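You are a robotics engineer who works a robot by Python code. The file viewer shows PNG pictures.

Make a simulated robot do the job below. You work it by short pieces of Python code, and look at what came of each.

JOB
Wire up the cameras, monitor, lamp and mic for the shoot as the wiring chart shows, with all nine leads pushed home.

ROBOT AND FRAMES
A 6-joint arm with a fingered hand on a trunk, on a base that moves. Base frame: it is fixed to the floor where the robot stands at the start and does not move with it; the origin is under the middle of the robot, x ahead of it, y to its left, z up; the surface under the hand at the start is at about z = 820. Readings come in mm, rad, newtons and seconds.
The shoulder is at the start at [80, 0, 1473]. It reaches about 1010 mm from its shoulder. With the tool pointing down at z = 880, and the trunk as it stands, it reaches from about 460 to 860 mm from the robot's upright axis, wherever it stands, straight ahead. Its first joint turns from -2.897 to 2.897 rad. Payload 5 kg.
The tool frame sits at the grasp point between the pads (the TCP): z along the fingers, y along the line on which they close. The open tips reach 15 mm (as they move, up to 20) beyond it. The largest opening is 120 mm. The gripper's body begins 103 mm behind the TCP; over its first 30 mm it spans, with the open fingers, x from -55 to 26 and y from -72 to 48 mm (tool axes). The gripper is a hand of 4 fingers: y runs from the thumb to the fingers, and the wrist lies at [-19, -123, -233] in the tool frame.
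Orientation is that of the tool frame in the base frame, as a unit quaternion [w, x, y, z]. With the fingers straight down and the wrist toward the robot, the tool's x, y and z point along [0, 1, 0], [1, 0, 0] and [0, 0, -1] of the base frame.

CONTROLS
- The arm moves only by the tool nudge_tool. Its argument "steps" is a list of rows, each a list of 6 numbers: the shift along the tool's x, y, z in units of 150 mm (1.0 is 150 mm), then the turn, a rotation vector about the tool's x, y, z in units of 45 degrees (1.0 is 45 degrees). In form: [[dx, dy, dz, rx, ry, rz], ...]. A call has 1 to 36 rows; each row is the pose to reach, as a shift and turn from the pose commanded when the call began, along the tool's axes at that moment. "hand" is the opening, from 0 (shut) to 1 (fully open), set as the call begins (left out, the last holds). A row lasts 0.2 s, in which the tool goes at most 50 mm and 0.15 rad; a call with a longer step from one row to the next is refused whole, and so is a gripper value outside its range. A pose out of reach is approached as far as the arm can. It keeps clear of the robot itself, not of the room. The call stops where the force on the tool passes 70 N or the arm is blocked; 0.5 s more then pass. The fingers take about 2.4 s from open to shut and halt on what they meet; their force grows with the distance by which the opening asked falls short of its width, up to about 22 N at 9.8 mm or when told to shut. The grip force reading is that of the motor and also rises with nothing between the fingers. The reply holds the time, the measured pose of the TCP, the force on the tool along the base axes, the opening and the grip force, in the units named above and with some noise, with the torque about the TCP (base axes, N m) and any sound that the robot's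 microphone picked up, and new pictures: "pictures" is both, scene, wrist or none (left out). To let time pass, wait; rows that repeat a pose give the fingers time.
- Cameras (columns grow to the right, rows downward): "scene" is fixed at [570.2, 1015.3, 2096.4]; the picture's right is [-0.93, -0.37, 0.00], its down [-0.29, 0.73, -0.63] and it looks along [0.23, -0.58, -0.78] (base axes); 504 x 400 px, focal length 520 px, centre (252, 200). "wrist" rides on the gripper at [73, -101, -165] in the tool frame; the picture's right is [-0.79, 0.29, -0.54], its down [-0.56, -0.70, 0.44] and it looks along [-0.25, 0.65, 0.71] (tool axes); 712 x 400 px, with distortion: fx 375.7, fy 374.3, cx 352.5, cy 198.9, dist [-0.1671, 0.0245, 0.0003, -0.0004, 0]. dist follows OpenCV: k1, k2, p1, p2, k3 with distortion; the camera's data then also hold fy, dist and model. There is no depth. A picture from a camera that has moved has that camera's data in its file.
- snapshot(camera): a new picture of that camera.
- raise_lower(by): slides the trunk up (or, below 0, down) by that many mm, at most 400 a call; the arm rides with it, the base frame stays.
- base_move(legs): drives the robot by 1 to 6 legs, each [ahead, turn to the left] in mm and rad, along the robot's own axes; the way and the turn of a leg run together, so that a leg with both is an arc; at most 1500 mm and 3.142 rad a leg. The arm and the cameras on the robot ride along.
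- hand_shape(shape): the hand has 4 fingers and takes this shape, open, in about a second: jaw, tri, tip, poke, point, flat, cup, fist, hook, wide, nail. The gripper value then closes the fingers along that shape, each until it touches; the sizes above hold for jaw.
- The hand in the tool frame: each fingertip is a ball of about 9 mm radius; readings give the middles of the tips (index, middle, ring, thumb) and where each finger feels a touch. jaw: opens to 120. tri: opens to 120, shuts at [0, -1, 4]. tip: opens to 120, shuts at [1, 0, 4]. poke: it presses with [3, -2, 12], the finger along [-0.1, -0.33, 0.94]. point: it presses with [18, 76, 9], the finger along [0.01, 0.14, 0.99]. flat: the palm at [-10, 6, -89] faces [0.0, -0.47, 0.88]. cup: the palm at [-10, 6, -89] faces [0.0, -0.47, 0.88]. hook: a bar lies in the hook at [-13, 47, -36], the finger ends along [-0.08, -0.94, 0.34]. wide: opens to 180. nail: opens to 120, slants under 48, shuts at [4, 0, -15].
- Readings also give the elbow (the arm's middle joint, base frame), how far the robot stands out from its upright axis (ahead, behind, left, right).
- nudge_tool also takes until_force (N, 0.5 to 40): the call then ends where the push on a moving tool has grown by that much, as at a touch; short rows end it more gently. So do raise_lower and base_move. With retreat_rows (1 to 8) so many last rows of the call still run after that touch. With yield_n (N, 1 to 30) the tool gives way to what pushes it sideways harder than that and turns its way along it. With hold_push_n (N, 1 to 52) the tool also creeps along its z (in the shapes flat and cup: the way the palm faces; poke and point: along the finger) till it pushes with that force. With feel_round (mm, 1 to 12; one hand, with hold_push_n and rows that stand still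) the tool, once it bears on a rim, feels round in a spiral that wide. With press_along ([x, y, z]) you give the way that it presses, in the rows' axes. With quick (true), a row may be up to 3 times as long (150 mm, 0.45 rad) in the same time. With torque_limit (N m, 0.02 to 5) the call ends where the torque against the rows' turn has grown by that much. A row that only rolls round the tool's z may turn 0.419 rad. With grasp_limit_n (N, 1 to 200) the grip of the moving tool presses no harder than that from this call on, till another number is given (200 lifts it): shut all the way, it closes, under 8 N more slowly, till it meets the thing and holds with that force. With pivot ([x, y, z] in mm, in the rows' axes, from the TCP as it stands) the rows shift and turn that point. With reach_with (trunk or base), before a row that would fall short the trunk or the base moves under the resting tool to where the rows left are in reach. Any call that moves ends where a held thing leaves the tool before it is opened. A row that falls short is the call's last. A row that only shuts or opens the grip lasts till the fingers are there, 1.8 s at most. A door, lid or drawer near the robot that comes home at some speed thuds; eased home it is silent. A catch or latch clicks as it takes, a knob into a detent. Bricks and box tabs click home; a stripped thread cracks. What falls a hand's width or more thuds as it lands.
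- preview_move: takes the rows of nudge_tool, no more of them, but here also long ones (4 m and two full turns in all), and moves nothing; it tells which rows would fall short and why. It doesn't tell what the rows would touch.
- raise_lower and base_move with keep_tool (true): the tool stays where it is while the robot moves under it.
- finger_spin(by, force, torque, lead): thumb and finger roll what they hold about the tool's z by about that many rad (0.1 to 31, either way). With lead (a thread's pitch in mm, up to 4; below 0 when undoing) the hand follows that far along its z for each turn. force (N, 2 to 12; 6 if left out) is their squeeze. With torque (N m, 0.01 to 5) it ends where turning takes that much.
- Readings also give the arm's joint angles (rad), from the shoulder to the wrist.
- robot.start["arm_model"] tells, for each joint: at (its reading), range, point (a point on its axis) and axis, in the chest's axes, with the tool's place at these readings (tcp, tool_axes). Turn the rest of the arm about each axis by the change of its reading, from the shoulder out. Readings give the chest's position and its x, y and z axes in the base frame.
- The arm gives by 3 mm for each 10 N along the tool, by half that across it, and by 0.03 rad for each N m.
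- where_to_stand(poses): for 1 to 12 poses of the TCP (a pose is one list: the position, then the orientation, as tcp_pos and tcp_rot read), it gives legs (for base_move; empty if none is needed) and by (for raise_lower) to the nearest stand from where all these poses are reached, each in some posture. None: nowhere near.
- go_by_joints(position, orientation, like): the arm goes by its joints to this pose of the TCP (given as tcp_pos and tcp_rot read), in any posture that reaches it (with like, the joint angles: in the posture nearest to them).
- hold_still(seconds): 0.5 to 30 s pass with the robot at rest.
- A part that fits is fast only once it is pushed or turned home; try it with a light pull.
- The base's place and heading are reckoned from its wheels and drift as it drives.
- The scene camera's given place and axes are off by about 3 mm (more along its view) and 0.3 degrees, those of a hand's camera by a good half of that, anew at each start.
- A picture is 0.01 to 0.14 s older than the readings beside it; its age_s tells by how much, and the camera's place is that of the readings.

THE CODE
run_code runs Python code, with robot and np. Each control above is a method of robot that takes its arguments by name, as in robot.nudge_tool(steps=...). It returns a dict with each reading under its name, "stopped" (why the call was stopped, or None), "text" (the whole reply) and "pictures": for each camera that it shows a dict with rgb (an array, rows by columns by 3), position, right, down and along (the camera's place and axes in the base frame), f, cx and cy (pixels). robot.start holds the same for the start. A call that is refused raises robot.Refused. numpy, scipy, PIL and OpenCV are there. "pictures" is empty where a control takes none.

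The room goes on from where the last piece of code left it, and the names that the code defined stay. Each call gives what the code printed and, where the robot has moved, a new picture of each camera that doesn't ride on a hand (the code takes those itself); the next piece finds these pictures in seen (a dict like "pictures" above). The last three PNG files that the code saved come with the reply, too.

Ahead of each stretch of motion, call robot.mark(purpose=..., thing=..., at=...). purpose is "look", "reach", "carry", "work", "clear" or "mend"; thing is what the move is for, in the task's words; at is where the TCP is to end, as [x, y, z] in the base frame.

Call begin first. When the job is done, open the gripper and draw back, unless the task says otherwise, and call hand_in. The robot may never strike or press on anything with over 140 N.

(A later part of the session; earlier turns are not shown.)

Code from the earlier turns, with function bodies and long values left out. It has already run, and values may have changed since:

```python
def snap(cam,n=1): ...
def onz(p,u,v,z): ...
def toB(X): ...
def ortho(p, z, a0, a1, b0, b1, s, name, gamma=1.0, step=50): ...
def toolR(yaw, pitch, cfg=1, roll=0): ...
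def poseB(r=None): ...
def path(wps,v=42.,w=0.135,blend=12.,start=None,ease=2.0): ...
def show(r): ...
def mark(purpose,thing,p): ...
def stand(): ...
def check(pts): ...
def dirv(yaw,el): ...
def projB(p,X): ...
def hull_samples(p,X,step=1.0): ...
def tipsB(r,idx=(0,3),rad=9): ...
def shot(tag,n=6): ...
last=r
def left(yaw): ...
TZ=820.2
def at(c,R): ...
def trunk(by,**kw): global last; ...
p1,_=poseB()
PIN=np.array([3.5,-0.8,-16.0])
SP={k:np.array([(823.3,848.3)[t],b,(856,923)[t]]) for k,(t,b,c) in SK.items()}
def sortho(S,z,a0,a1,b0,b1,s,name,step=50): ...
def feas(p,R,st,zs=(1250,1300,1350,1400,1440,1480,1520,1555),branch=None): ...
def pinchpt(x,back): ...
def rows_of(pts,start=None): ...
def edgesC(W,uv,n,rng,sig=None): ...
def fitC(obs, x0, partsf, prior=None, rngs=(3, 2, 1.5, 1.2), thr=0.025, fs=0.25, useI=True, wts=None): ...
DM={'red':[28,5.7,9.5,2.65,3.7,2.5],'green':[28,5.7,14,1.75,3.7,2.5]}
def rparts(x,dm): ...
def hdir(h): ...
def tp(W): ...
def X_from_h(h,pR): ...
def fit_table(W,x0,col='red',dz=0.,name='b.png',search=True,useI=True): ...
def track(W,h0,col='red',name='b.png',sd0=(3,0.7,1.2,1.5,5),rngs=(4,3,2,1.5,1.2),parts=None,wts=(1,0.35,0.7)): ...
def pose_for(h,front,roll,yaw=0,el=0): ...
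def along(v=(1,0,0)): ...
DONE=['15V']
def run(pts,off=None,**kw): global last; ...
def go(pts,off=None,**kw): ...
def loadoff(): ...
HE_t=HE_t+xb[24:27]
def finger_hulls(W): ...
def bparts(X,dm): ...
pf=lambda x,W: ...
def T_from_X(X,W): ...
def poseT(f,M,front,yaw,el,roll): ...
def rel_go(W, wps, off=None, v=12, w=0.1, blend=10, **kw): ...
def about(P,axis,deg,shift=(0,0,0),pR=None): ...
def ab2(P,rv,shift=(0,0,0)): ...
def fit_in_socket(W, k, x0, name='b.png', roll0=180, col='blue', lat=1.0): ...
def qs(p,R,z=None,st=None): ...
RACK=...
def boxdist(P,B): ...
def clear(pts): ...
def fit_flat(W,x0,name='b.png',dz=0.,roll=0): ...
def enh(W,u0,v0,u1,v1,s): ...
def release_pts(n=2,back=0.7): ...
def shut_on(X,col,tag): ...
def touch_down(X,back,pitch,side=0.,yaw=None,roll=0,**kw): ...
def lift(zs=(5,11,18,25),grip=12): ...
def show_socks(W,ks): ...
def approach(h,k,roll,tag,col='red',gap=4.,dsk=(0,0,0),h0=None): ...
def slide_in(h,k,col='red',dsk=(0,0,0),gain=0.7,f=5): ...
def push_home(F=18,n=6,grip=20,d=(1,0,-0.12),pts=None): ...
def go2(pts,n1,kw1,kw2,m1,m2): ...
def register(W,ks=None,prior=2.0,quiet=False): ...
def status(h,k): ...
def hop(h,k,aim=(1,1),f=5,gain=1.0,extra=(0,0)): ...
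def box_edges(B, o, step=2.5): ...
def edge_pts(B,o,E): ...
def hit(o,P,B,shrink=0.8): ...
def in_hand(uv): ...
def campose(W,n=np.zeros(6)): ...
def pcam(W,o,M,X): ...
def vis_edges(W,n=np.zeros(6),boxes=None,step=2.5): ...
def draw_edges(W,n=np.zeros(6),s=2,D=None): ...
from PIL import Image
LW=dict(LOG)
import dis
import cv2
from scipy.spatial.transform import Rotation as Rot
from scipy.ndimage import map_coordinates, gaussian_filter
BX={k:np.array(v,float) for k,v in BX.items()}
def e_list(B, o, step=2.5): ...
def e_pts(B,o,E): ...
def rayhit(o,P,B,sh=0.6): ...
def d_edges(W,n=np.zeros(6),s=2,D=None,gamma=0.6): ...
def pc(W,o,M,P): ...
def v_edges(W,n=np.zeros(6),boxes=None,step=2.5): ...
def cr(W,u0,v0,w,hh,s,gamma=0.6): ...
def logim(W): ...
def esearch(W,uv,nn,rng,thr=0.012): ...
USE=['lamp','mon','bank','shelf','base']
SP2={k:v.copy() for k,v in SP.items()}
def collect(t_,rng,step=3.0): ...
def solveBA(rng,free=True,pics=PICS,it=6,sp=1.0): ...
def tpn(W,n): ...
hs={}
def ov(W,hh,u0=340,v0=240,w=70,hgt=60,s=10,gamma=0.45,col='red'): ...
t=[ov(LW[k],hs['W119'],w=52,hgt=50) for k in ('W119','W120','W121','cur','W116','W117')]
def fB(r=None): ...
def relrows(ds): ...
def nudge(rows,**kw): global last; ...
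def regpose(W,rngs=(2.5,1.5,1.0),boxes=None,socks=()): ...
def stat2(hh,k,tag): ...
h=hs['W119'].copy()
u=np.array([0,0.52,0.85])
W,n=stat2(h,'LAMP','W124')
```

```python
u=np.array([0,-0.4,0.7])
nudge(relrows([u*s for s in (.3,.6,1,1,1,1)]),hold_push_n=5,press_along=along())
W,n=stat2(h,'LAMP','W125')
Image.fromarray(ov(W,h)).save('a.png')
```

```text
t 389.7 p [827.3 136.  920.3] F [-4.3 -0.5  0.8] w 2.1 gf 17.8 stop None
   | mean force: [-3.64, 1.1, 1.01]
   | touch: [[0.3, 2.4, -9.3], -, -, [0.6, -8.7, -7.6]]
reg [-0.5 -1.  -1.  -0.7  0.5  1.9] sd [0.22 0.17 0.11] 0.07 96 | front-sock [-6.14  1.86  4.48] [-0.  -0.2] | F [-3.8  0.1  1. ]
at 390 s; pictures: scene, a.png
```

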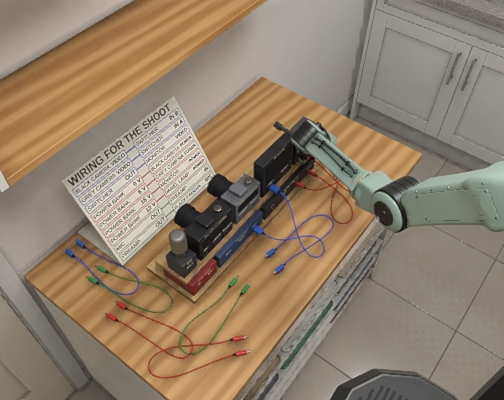

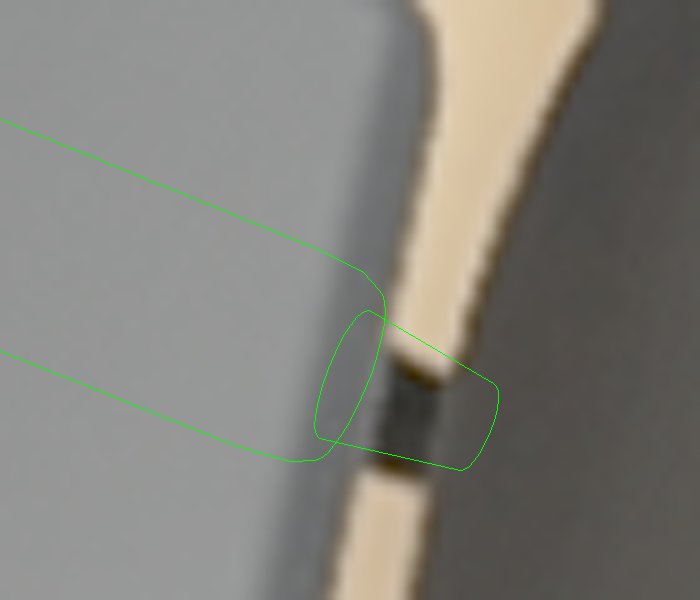

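```python
def rotcrop(W,hh,s=16,x0=-12,x1=14,y=8,gamma=0.6,col='red'):
    X=X_from_h(hh,tp(W)); d=dirv(X[3],X[4]); uv=projB(W,np.array([X[:3],X[:3]-10*d])); e=(uv[1]-uv[0])/10; nn=np.array([-e[1],e[0]])
    xs=np.arange(x0,x1,1/(2*s)); ys=np.arange(-y,y,1/(2*s)); P=uv[0]+xs[None,:,None]*e+ys[:,None,None]*nn
    a=W['f32']/(255. if W['f32'].max()>2 else 1)
    im=np.stack([map_coordinates(a[...,c],[P[...,1],P[...,0]],order=3) for c in range(3)],-1)
    return (np.clip(im,0,1)**gamma*255).astype(np.uint8)
hs['W114']=track(LW['W114'],np.array([22,-4,-4,-4,16.]),name=None); hs['W116']=track(LW['W116'],hs['W115'],name=None)
t=[rotcrop(LW[k],hs[k] if isinstance(hs[k],np.ndarray) else hs[k][0],s=10) for k in ('W106','W107','W108','W114','W115','W119')]
Image.fromarray(np.vstack([np.hstack(t[:3]),np.hstack(t[3:])])).save('a.png')
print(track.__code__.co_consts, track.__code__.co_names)
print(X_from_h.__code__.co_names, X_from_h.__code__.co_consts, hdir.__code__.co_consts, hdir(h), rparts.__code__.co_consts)
```

```text
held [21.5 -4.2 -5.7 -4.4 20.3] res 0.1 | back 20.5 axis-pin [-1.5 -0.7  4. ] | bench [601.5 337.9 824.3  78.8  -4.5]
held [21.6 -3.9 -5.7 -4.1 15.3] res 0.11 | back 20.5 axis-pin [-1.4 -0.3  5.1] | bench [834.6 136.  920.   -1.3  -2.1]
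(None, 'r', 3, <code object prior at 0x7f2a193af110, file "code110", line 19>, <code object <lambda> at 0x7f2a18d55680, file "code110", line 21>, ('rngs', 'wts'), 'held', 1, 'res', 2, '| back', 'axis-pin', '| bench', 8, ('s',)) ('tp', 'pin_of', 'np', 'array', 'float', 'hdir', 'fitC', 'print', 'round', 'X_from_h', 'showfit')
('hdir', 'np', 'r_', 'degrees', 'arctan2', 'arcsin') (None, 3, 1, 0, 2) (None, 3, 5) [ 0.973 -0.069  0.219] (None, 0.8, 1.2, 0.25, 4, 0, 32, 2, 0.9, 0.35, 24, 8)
at 390 s; pictures: a.png
```

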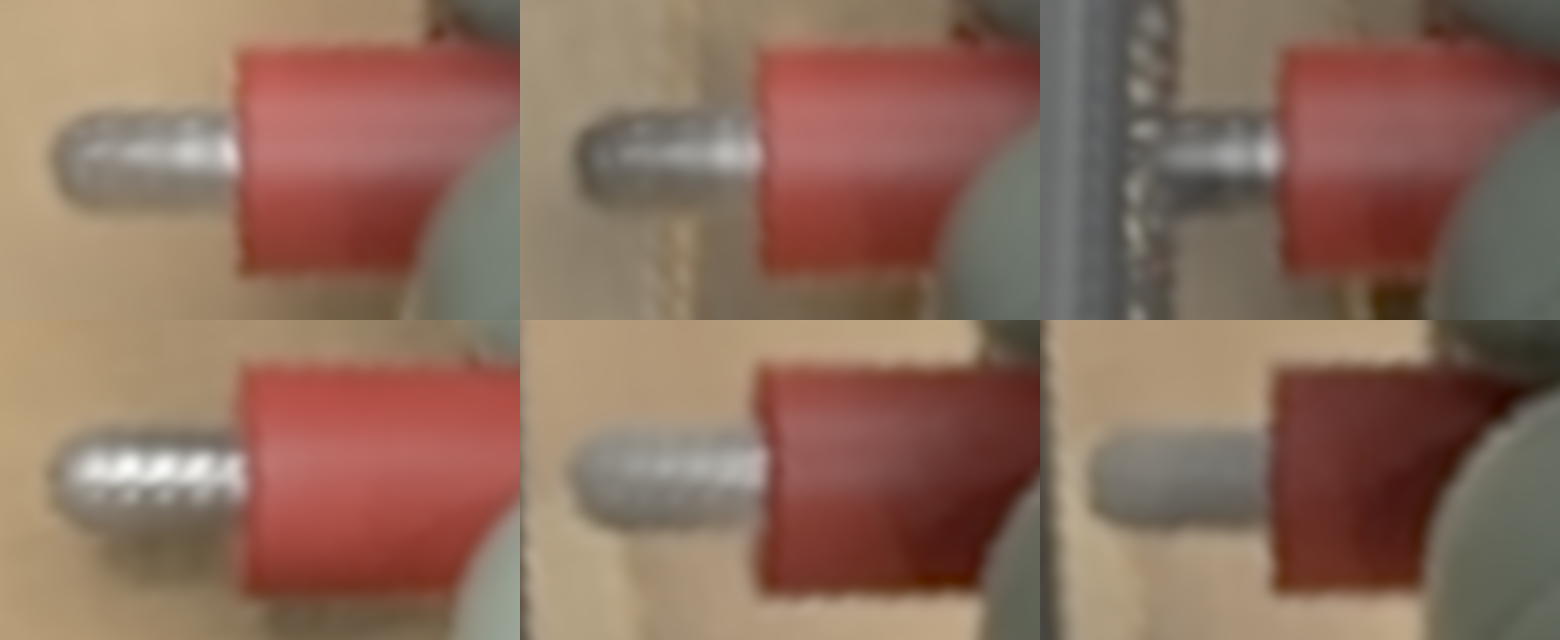

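```python
def turnrows(P,rvdeg,shift,ss):
    p,R=poseB(); rows=[]
    for s in ss:
        Q=Rot.from_rotvec(np.radians(rvdeg)*s).as_matrix(); dp=P+Q@(p-P)-p+np.array(shift,float)*s
        rows.append(list(map(float,np.r_[R.T@dp/150,R.T@(np.array(rvdeg,float)*s)/45])))
    return rows
P=SP2['LAMP']+[1,0,0]-n[:3]
nudge(turnrows(P,np.array([0,-3,3.5]),(0,0,-1.2),(.15,.35,.55,.75,.9,1,1,1)),hold_push_n=8,press_along=along())
W,n=stat2(h,'LAMP','W126')
Image.fromarray(cr(W,0,0,712,400,2)).save('a.png')
```

```text
t 391.5 p [828.9 133.7 917.1] F [-7.3  0.   0.6] w 2.1 gf 18.0 stop None
   | mean force: [-7.35, 1.67, 1.1]
   | touch: [[0.8, 2.3, -9.3], -, -, [1.3, -8.1, -8.0]]
reg [ 0.5 -1.   0.1 -1.2  1.1  1.2] sd [0.24 0.24 0.14] 0.12 95 | front-sock [-4.2   0.53  3.16] [3.4 2.5] | F [-7.5 -0.4  1.1]
at 392 s; pictures: scene, a.png
```

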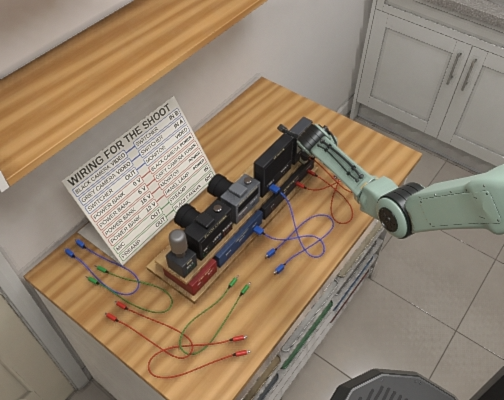

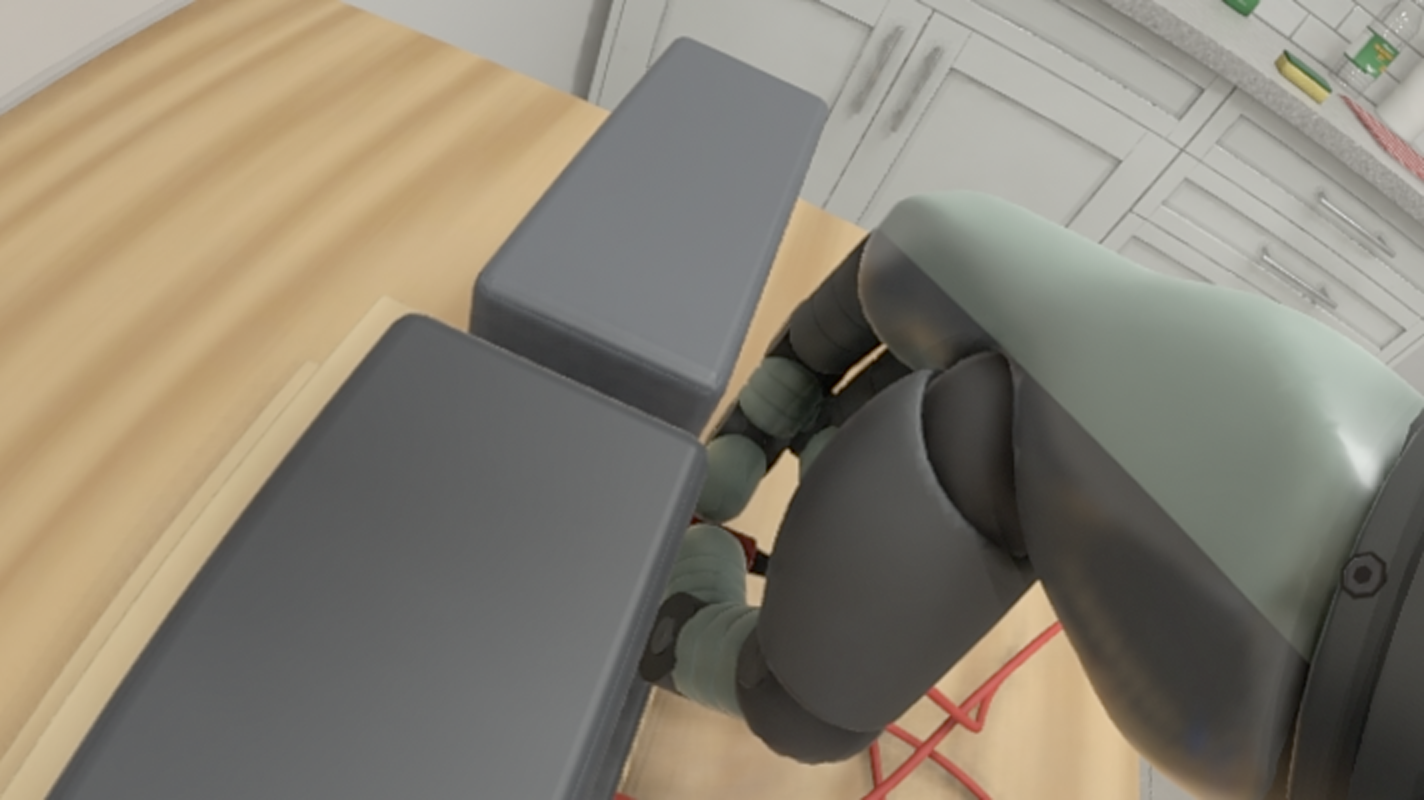

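```python
P=SP2['LAMP']+[2,0,0]-n[:3]
nudge(turnrows(P,np.array([0,-2,0]),(0,0,0),(.3,.6,.9,1,1,1,1)),hold_push_n=18,press_along=along(),grasp_limit_n=22,hand=0)
print(last['text'][-600:])
W,n=stat2(h,'LAMP','W127')
Image.fromarray(cr(W,0,0,712,400,2)).save('a.png')
```

```text
t 393.2 p [839.8 132.2 917.8] F [-14.7  -1.5   3.3] w 2.1 gf 22.0 stop None
   | mean force: [-12.48, 1.48, 2.58]
   | touch: [[1.1, 2.8, -8.5], -, -, [-3.6, -7.8, -6.8]]
   | heard: snap
1
finger_force: 22.0
shape: nail
fingertips: [[5.8, 7.6, -14.7], [-11.5, -3.0, -69.8], [-33.3, -5.0, -78.0], [0.1, -13.9, -16.2]]
touch: [[1.1, 2.8, -8.5], -, -, [-3.6, -7.8, -6.8]]
joint angles: [0.433, 0.524, 0.0, 0.911, -0.599, -1.004, 1.515]
elbow: [536.0, 246.4, 1217.2]
joints allow a turn about the tool's z of: [0.524, -1.92]
trunk travel left (down, up): [-830.0, 10.0]
robot x, y, heading: [270.5, 409.6, -0.23]
stands out: [716.0, 296.0, 338.0, 429.0]
chest position: [268.1, 411.1, 1550.3]
chest axes: [[0.9741, -0.2263, 0.0017], [0.2263, 0.9741, 0.0], [-0.0017, 0.0004, 1.0]]
heard: snap
reg [-0.8 -0.2 -0.7 -2.9  0.2  0.5] sd [0.22 0.2  0.11] 0.09 88 | front-sock [ 5.12 -0.14  3.54] [3.2 4.4] | F [-12.4  -1.9   2.6]
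at 393 s; pictures: scene, a.png
```

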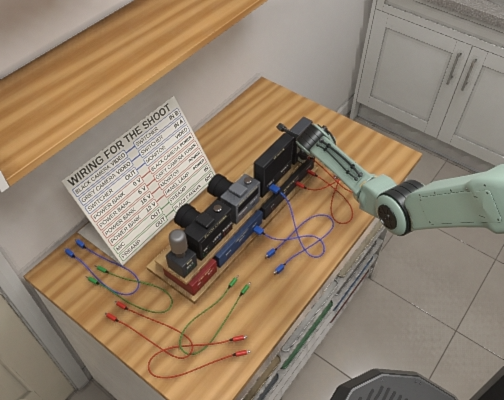

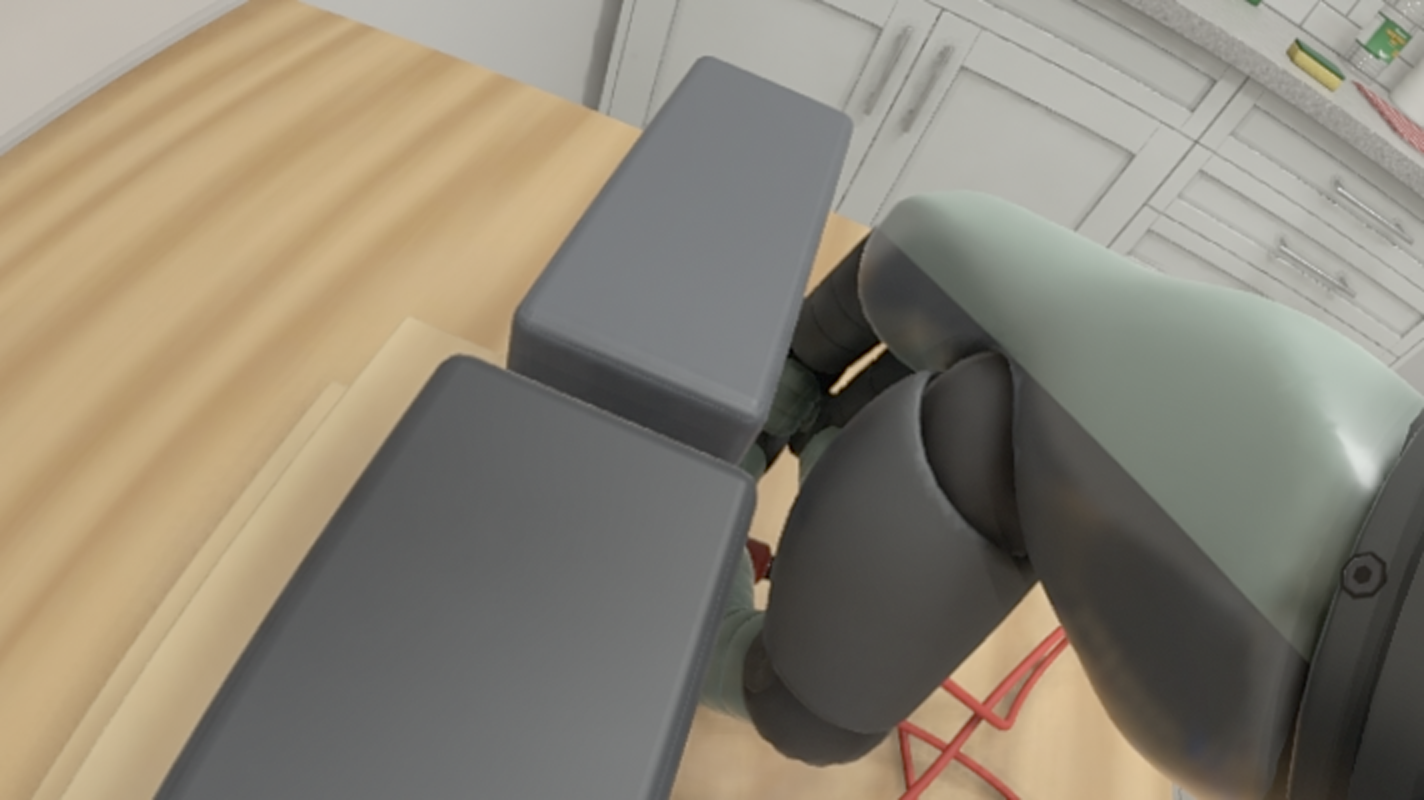

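```python
print(DONE); DONE.append('LAMP') if isinstance(DONE,list) else DONE.add('LAMP')
S=snap('scene',8)
sortho(S,826,560,1000,-150,950,1.5,'a.png')
Image.fromarray(cr(LW['W115'],300,180,260,220,4)).save('b.png')
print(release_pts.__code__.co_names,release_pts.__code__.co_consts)
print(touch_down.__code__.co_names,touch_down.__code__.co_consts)
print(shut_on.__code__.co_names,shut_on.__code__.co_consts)
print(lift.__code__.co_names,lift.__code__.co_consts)
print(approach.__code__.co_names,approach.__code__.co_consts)
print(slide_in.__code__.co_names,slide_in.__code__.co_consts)
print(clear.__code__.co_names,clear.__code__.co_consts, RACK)
```

```text
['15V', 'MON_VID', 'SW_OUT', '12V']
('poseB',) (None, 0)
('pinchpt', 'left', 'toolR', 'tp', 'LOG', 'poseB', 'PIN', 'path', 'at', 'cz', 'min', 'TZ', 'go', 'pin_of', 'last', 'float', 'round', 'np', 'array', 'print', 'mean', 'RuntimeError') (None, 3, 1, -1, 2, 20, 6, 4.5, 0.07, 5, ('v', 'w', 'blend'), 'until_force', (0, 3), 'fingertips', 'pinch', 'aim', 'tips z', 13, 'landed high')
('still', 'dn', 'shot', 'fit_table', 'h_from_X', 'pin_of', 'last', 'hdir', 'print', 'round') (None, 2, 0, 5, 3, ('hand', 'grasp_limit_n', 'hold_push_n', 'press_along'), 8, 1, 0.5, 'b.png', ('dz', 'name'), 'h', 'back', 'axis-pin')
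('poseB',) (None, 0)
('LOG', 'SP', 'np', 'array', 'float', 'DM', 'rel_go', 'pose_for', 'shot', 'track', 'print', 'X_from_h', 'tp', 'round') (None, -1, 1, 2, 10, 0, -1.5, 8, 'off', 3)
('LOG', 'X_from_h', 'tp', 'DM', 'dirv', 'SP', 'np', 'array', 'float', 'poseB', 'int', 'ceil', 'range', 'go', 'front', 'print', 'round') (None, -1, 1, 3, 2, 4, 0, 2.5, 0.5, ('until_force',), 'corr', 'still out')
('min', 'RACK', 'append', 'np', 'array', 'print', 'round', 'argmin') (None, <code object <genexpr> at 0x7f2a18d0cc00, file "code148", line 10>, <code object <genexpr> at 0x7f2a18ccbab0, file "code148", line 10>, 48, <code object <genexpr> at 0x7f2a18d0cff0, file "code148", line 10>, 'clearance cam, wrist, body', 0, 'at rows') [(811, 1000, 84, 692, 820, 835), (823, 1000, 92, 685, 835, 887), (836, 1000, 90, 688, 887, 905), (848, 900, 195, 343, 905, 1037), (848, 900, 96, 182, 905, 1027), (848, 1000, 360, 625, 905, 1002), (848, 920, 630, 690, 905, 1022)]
at 393 s; pictures: a.png, b.png
```

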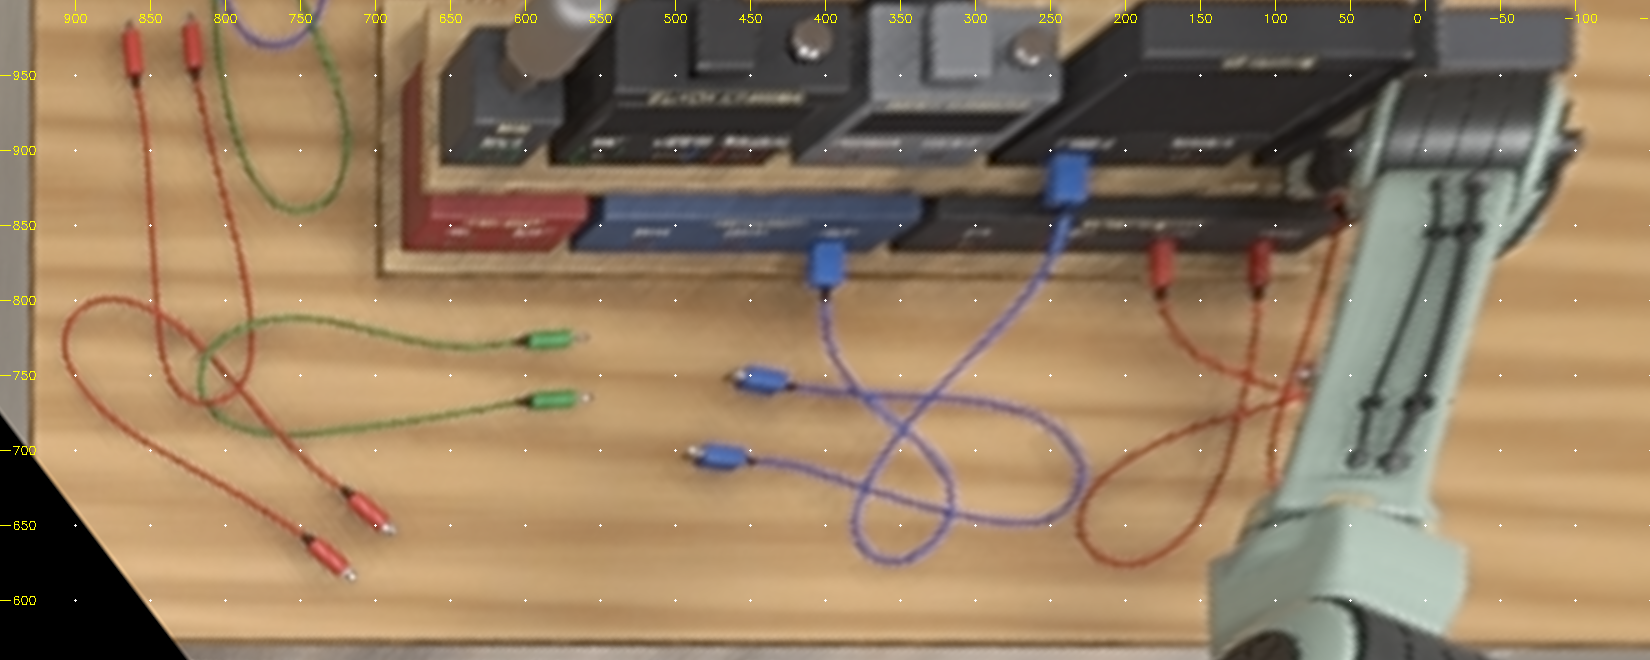

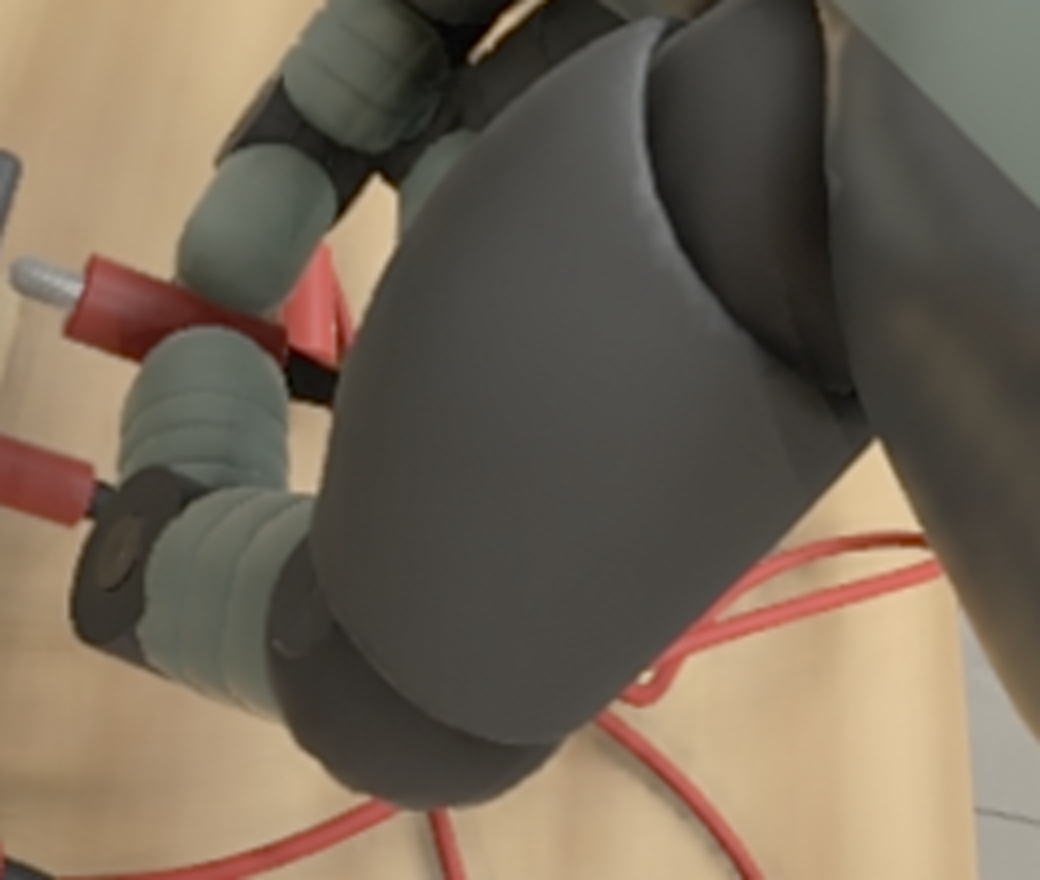

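```python
print(stand(), PIN)
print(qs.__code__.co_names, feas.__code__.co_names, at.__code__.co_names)
Xg=np.array([752,67,826,100,0.])
for yaw in (60,80,95,110):
    for pitch in (16,24,32):
        R=toolR(yaw,pitch); c=pinchpt(Xg,20); c=np.array([c[0],c[1],TZ+10])
        p=at(c,R); 
        try: print(yaw,pitch,np.round(p[0] if isinstance(p,tuple) else p),feas(p[0] if isinstance(p,tuple) else p,R,stand()))
        except Exception as e: print(yaw,pitch,e)
```

```text
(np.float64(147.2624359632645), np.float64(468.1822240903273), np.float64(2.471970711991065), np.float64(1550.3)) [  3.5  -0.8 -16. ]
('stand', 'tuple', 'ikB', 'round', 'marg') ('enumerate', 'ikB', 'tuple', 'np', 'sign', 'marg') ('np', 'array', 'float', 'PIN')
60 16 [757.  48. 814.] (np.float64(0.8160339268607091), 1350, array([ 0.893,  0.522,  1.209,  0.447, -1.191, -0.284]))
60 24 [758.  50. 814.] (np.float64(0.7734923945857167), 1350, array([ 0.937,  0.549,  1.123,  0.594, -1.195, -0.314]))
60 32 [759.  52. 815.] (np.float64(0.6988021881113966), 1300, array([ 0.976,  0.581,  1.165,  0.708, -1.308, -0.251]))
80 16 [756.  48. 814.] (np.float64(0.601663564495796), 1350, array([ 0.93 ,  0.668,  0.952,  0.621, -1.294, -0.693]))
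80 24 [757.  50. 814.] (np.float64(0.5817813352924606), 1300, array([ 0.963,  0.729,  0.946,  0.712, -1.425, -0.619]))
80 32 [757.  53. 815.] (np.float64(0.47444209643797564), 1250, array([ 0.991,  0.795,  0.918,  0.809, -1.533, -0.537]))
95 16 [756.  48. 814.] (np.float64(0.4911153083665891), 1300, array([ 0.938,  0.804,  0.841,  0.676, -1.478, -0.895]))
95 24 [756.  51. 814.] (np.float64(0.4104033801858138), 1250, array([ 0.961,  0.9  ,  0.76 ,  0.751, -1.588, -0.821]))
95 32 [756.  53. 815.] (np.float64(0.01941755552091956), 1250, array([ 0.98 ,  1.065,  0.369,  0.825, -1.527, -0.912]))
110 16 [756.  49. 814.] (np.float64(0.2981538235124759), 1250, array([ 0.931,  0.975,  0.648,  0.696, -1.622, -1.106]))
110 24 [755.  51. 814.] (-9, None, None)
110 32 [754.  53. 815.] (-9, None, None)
at 393 s; pictures: none, as the robot has not moved
```

```python
for yaw,pitch in ((85,20),(90,20),(95,20),(90,24),(85,24)):
    R=toolR(yaw,pitch); c=pinchpt(Xg,20); p=at([c[0],c[1],TZ+10],R); p=p[0] if isinstance(p,tuple) else p
    print(yaw,pitch,[(z,qs(p,R,z)) for z in (1250,1300,1350,1400,1450)])
hh=np.array([19,-4.5,-5,-4,20.])
p,R=pose_for(hh,SP2['MON_PWR'],0)
print(np.round(p),[(z,qs(p,R,z)) for z in (1250,1300,1350,1400,1450,1500,1550)])
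print(np.round(p+R@HE_t))
```

```text
85 20 [(1250, (array([ 0.95,  0.76,  1.06,  0.68, -1.55, -0.62]), np.float64(0.46))), (1300, (array([ 0.95,  0.75,  0.94,  0.68, -1.44, -0.71]), np.float64(0.56))), (1350, (array([ 0.95,  0.76,  0.76,  0.7 , -1.32, -0.81]), np.float64(0.41))), (1400, (array([ 0.95,  0.86,  0.42,  0.76, -1.14, -0.99]), np.float64(0.07))), (1450, None)]
90 20 [(1250, (array([ 0.95,  0.8 ,  0.97,  0.7 , -1.57, -0.71]), np.float64(0.43))), (1300, (array([ 0.95,  0.8 ,  0.84,  0.7 , -1.46, -0.81]), np.float64(0.49))), (1350, (array([ 0.95,  0.83,  0.62,  0.72, -1.33, -0.93]), np.float64(0.27))), (1400, None), (1450, None)]
95 20 [(1250, (array([ 0.95,  0.85,  0.88,  0.71, -1.59, -0.81]), np.float64(0.42))), (1300, (array([ 0.95,  0.86,  0.72,  0.72, -1.47, -0.91]), np.float64(0.37))), (1350, (array([ 0.95,  0.94,  0.41,  0.74, -1.3 , -1.07]), np.float64(0.06))), (1400, None), (1450, None)]
90 24 [(1250, (array([ 0.96,  0.84,  0.88,  0.74, -1.57, -0.72]), np.float64(0.43))), (1300, (array([ 0.96,  0.85,  0.72,  0.75, -1.46, -0.82]), np.float64(0.37))), (1350, (array([ 0.96,  0.93,  0.39,  0.78, -1.29, -0.99]), np.float64(0.04))), (1400, None), (1450, None)]
85 24 [(1250, (array([ 0.96,  0.79,  0.98,  0.73, -1.55, -0.62]), np.float64(0.45))), (1300, (array([ 0.96,  0.78,  0.84,  0.73, -1.45, -0.72]), np.float64(0.49))), (1350, (array([ 0.96,  0.82,  0.62,  0.76, -1.31, -0.84]), np.float64(0.27))), (1400, None), (1450, None)]
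[832. 230. 913.] [(1250, (array([ 0.26,  0.56,  1.74, -0.61, -1.81,  1.24]), np.float64(0.2))), (1300, (array([ 0.26,  0.5 ,  1.69, -0.6 , -1.71,  1.31]), np.float64(0.3))), (1350, (array([ 0.26,  0.45,  1.62, -0.59, -1.61,  1.38]), np.float64(0.4))), (1400, (array([ 0.26,  0.41,  1.52, -0.59, -1.5 ,  1.45]), np.float64(0.51))), (1450, (array([ 0.26,  0.38,  1.41, -0.6 , -1.39,  1.53]), np.float64(0.62))), (1500, (array([ 0.26,  0.38,  1.27, -0.62, -1.27,  1.62]), np.float64(0.74))), (1550, (array([ 0.26,  0.4 ,  1.1 , -0.66, -1.14,  1.71]), np.float64(0.75)))]
[ 851.  335. 1095.]
at 393 s; pictures: none, as the robot has not moved
```

```python
RACK[3]=(848,885,193,343,905,1041); RACK[4]=(848,885,93,179,905,1031)
for k in SP: SP[k]=SP2[k].copy()
Rg=toolR(92,21); c=pinchpt(Xg,20); pg=at([c[0],c[1]-8,TZ+60],Rg)
print(type(pg),pg)
p0,R0,pts=release_pts(2,back=2)
DZ=240
wps=[(p0+[-14,0,12],R0),(p0+[-45,-10,70],toolR(15,20)),((pg[0] if isinstance(pg,tuple) else pg)+[0,0,DZ],Rg)]
pp=path(wps,start=pts[-1],blend=20)
print(len(pts),len(pp)); clear(pts+pp); print(check(pts+pp))
```

```text
<class 'tuple'> (array([756.186,  41.797, 864.008]), array([[-0.033,  0.999, -0.013],
       [ 0.933,  0.035,  0.358],
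       [ 0.358, -0.   , -0.934]]))
2 15
clearance cam, wrist, body [48. 86. 15.] at rows [0 0 0]
n 17 qmin [ 0.43  0.33  0.84 -0.59 -1.55 -0.79] qmax [ 0.96  0.85  1.46  0.72 -1.01  1.5 ] nan 0 maxstep 0.23
[[ 0.433  0.518  0.927 -0.592 -1.008  1.505]
 [ 0.433  0.518  0.927 -0.592 -1.008  1.505]
 [ 0.438  0.495  0.98  -0.577 -1.027  1.475]
 [ 0.471  0.422  1.158 -0.499 -1.06   1.324]
 [ 0.529  0.357  1.332 -0.363 -1.066  1.093]
 [ 0.591  0.33   1.429 -0.216 -1.069  0.867]
 [ 0.648  0.336  1.455 -0.075 -1.073  0.658]
 [ 0.705  0.356  1.458  0.067 -1.095  0.452]
 [ 0.757  0.388  1.442  0.2   -1.135  0.258]
 [ 0.804  0.429  1.409  0.317 -1.186  0.084]
 [ 0.845  0.48   1.359  0.422 -1.248 -0.081]
 [ 0.881  0.539  1.292  0.511 -1.313 -0.234]
 [ 0.909  0.604  1.21   0.584 -1.378 -0.375]
 [ 0.932  0.679  1.107  0.643 -1.442 -0.516]
 [ 0.949  0.763  0.983  0.688 -1.5   -0.655]
 [ 0.959  0.835  0.869  0.711 -1.537 -0.765]
 [ 0.961  0.855  0.836  0.716 -1.545 -0.793]]
at 393 s; pictures: none, as the robot has not moved
```

```python
mark('clear','lamp lead',wps[1][0])
go(pts+pp[:2],off=loadoff(),hand=22/120)
mark('reach','red lead for the monitor',pg[0])
go(path(wps[1:],blend=20))
trunk(-DZ)
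W=shot('W128')
Image.fromarray(cr(W,0,0,712,400,2)).save('a.png')
```

```text
t 394.6 p [815.6 130.3 942.3] F [-0.1 -0.8 -0.5] w 22.5 gf 0.1 stop None
t 397.8 p [ 753.8   40.  1104. ] F [ 0.7 -0.5  0.5] w 22.9 gf 0.1 stop None
t 401.5 p [754.4  41.  861.6] F [ 0.4  0.5 -0.4] w 22.9 gf 0.2 stop None
at 401 s; pictures: scene, a.png
```

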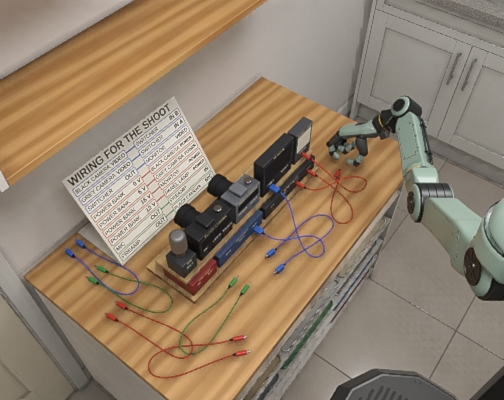

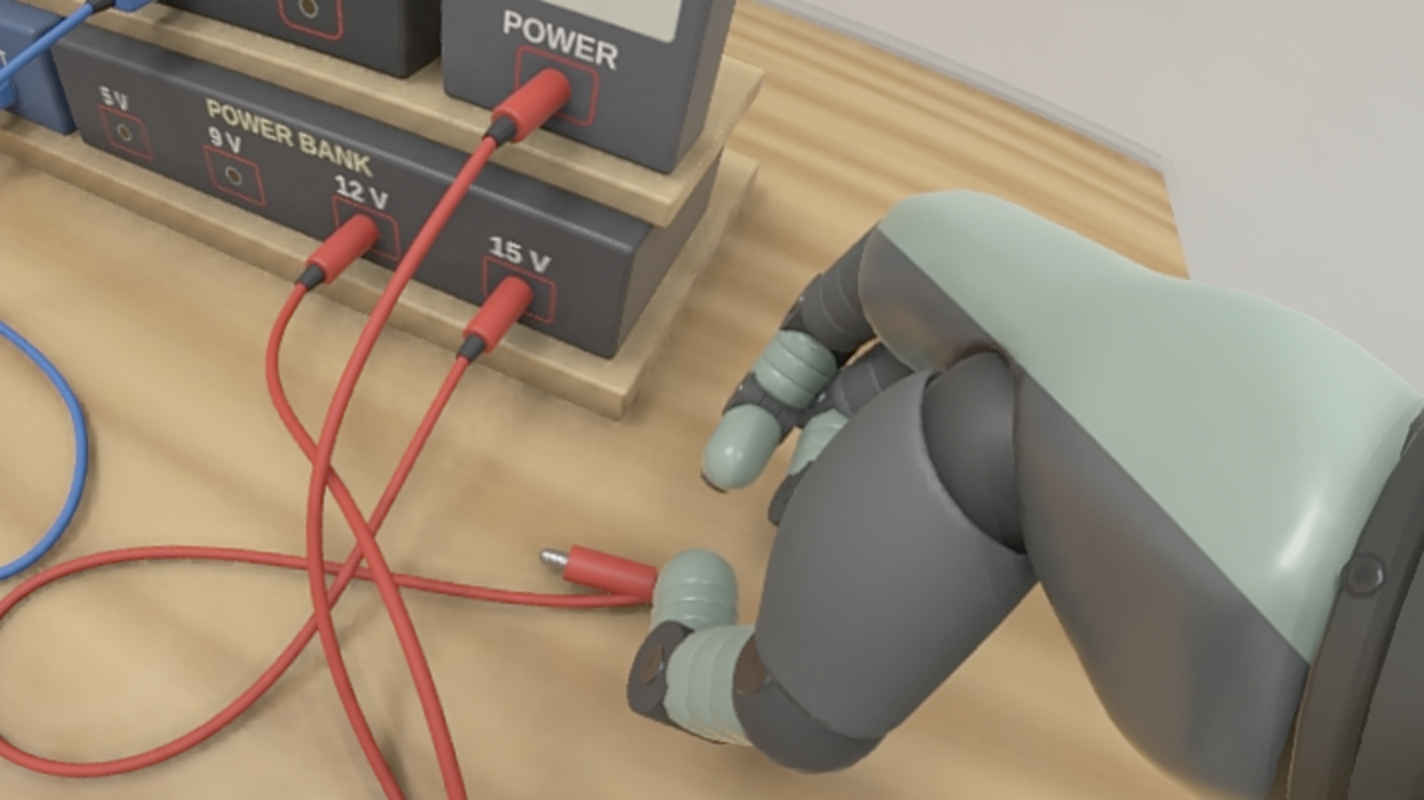

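```python
n,sd,md,cnt=regpose(W); print(np.round(n,1),np.round(sd,2),md,cnt)
X=fit_table(W,np.array([752,67,826,100,0.]))
print(X)
ortho(W,TZ+4,700,800,10,130,9,'a.png',gamma=0.7,step=10)
print(np.round(tipsB(last)[0] if False else np.array(last['fingertips']),1))
```

```text
[ 0.6 -1.3  0.8  0.4  0.9  2.7] [0.23 0.1  0.23 0.8  1.86 0.82] 0.14227474668917112 255
Traceback (most recent call last):
  File "code220", line 3, in <module>
    X=fit_table(W,np.array([752,67,826,100,0.]))
  File "code110", line 15, in fit_table
    _,x,e,D,sd=best; X=np.array([x[0],x[1],TZ+5.5+dz,x[2],0]); print('table',X.round(1),'res',round(e,2),'n',sum(len(d[2]) for d in D))
    ^^^^^^^^^^
TypeError: cannot unpack non-iterable NoneType object
at 401 s; pictures: none, as the robot has not moved
```

```python
ortho(W,TZ+5,690,790,0,130,8,'a.png',gamma=0.7,step=10)
print(toB(onz(W,284,282,TZ+5.7)),toB(onz(W,326,291,TZ+5.7)))
```

```text
[749.868  75.402 825.9  ] [755.666  48.892 825.9  ]
at 401 s; pictures: a.png
```

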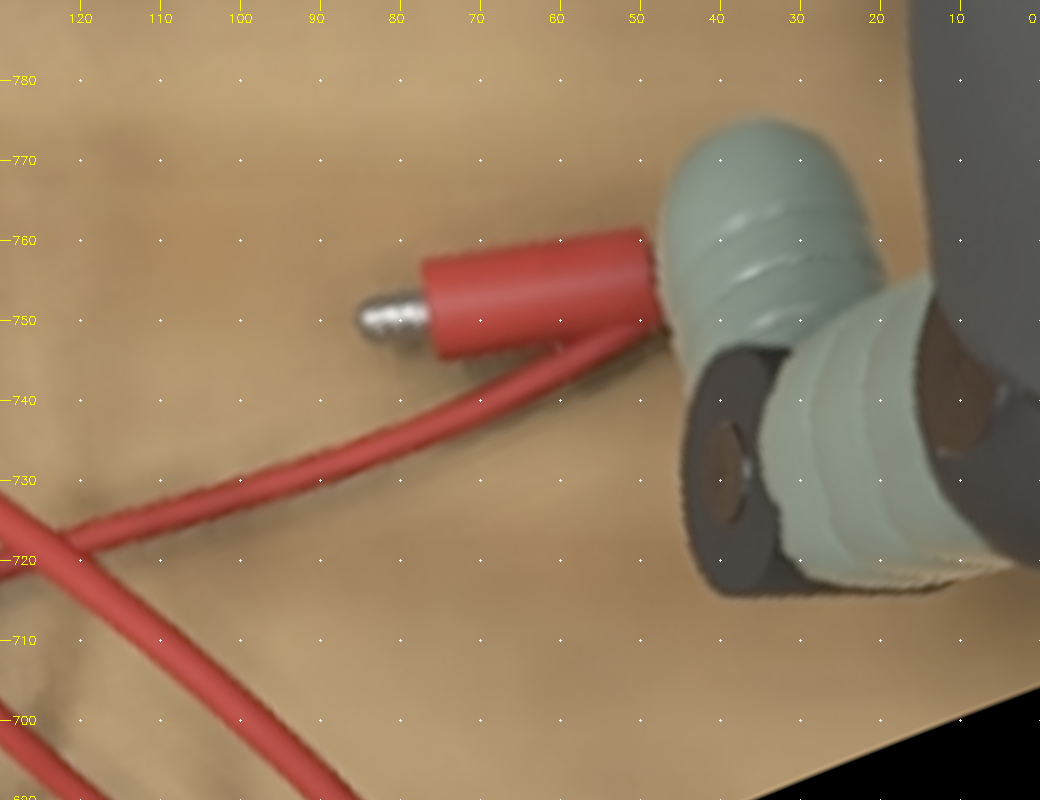

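```python
X=fit_table(W,np.array([751.4,76,826,98.5,0.]))
J=X[:3]-36*dirv(X[3],0); print(J)
def fork(ang,z,rad=31,side=0):
    c=J+rad*dirv(ang,0)+side*left(ang); return at([c[0],c[1],z],toolR(ang-6,22))
a0=X[3]
wps=[fork(a0,TZ+30,side=-2.5),fork(a0,TZ+14.7,side=-2.5)]
p1=path(wps,v=14,w=0.1,blend=4)
p2=[fork(a,TZ+14.7,side=-2.5*max(0,1-(a0-a)/20)) for a in a0+(20-a0)*np.array([.03,.1,.19,.28,.37,.46,.55,.64,.73,.82,.91,.97,1])]
clear(p1+p2); check(p1+p2); print(len(p1),len(p2))
mark('work','red lead for the monitor',p2[-1][0])
go(p1+p2)
W=shot('W129')
Image.fromarray(cr(W,0,0,712,400,2)).save('a.png')
```

```text
Traceback (most recent call last):
  File "code222", line 2, in <module>
    X=fit_table(W,np.array([751.4,76,826,98.5,0.]))
  File "code110", line 15, in fit_table
    _,x,e,D,sd=best; X=np.array([x[0],x[1],TZ+5.5+dz,x[2],0]); print('table',X.round(1),'res',round(e,2),'n',sum(len(d[2]) for d in D))
    ^^^^^^^^^^
TypeError: cannot unpack non-iterable NoneType object
at 401 s; pictures: none, as the robot has not moved
```

```python
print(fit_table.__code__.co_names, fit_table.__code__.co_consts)
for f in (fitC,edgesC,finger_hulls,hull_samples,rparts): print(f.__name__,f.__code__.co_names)
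try:
    out=fitC([W],np.array([751.4,76,98.5]),lambda x,W_=None:rparts(np.array([x[0],x[1],TZ+5.5,x[2],0]),DM['red']))
    print(out[0],out[1])
except Exception as e:
    import traceback; traceback.print_exc()
```

```text
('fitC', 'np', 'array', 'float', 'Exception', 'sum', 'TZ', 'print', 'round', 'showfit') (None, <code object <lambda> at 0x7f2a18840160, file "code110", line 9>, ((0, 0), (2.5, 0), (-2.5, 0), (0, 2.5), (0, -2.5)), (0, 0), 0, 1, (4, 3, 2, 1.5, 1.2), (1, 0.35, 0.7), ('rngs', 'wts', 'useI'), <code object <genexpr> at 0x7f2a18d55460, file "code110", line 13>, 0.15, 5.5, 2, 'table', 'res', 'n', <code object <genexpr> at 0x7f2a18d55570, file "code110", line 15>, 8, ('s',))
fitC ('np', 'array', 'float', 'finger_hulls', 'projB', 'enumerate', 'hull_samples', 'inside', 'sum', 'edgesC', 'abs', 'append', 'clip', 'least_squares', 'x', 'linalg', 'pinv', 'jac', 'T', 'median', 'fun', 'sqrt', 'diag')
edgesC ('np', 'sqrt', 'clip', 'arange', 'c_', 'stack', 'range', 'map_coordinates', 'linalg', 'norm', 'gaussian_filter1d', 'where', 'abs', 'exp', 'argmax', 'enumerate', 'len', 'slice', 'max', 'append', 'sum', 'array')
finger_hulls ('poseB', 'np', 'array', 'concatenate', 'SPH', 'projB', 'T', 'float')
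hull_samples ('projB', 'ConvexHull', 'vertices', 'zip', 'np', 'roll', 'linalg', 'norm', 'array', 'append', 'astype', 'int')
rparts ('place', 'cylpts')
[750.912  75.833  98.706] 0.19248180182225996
at 401 s; pictures: none, as the robot has not moved
```

```python
try:
    out=fitC([W],np.array([751.4,76,98.5]),lambda x,W_=None:rparts(np.array([x[0],x[1],TZ+5.5,x[2],0]),DM['red']),rngs=(4,3,2,1.5,1.2),wts=(1,0.35,0.7),useI=True)
    print(out[0],out[1])
except Exception as e:
    traceback.print_exc()
dis.dis(fit_table.__code__.co_consts[1])
print([ (i.opname,i.argrepr) for i in dis.get_instructions(fit_table)][20:60])
```

```text
[750.877  76.034  98.725] 0.15812292655495538
  --           COPY_FREE_VARS           2

   9           RESUME                   0
               LOAD_GLOBAL              1 (rparts + NULL)
               LOAD_FAST                0 (x)
               LOAD_CONST               1 (0)
               BINARY_SUBSCR
               LOAD_FAST                0 (x)
               LOAD_CONST               2 (1)
               BINARY_SUBSCR
               LOAD_GLOBAL              2 (TZ)
               LOAD_CONST               3 (5.5)
               BINARY_OP                0 (+)
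               LOAD_DEREF               3 (dz)
               BINARY_OP                0 (+)
               LOAD_FAST                0 (x)
               LOAD_CONST               4 (2)
               BINARY_SUBSCR
               LOAD_CONST               1 (0)
               BUILD_LIST               5
               LOAD_GLOBAL              4 (DM)
               LOAD_DEREF               2 (col)
               BINARY_SUBSCR
               CALL                     2
               RETURN_VALUE
[('BUILD_LIST', ''), ('GET_ITER', ''), ('FOR_ITER', 'to L5'), ('STORE_FAST', 'dd'), ('LOAD_GLOBAL', 'fitC + NULL'), ('LOAD_FAST', 'W'), ('BUILD_LIST', ''), ('LOAD_GLOBAL', 'np'), ('LOAD_ATTR', 'array + NULL|self'), ('LOAD_FAST', 'x0'), ('LOAD_GLOBAL', 'float'), ('CALL', ''), ('LOAD_FAST', 'dd'), ('LOAD_CONST', '0'), ('BINARY_SUBSCR', ''), ('LOAD_FAST', 'dd'), ('LOAD_CONST', '1'), ('BINARY_SUBSCR', ''), ('LOAD_CONST', '0'), ('BUILD_LIST', ''), ('BINARY_OP', '+'), ('LOAD_FAST', 'pf'), ('LOAD_CONST', 'None'), ('LOAD_CONST', '(4, 3, 2, 1.5, 1.2)'), ('LOAD_CONST', '(1, 0.35, 0.7)'), ('LOAD_FAST', 'useI'), ('LOAD_CONST', "('rngs', 'wts', 'useI')"), ('CALL_KW', ''), ('UNPACK_SEQUENCE', ''), ('STORE_FAST_STORE_FAST', 'x, e'), ('STORE_FAST_STORE_FAST', 'D, sd'), ('LOAD_GLOBAL', 'sum + NULL'), ('LOAD_CONST', '<code object <genexpr> at 0x7f2a18d55460, file "code110", line 13>'), ('MAKE_FUNCTION', ''), ('LOAD_FAST', 'D'), ('GET_ITER', ''), ('CALL', ''), ('CALL', ''), ('LOAD_FAST', 'e'), ('LOAD_CONST', '0.15')]
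at 401 s; pictures: none, as the robot has not moved
```

```python
X=fit_table(W,np.array([751,76,98.7]))
J=X[:3]-36*dirv(X[3],0); print(J)
def fork(ang,z,rad=31,side=0):
    c=J+rad*dirv(ang,0)+side*left(ang); return at([c[0],c[1],z],toolR(ang-6,22))
a0=X[3]
wps=[fork(a0,TZ+30,side=-2.5),fork(a0,TZ+14.7,side=-2.5)]
p1=path(wps,v=14,w=0.1,blend=4)
p2=[fork(a,TZ+14.7,side=-2.5*max(0,1-(a0-a)/20)) for a in a0+(20-a0)*np.array([.03,.1,.19,.28,.37,.46,.55,.64,.73,.82,.91,.97,1])]
clear(p1+p2); check(p1+p2); print(len(p1),len(p2))
mark('work','red lead for the monitor',p2[-1][0])
go(p1+p2)
W=shot('W129')
Image.fromarray(cr(W,0,0,712,400,2)).save('a.png')
```

```text
table [750.9  76.  825.7  98.7   0. ] res 0.16 n 111
[756.337  40.451 825.7  ]
clearance cam, wrist, body [ 64. 144.  47.] at rows [17 17  4]
n 18 qmin [ 0.7   0.42  0.85 -0.15 -1.54 -0.82] qmax [ 0.96  0.83  1.47  0.73 -1.16  0.81] nan 0 maxstep 0.16
5 13
t 405.5 p [789.5  48.7 818.8] F [-0.7  0.4 -0.1] w 22.9 gf 0.0 stop None
at 406 s; pictures: scene, b.png, a.png
```

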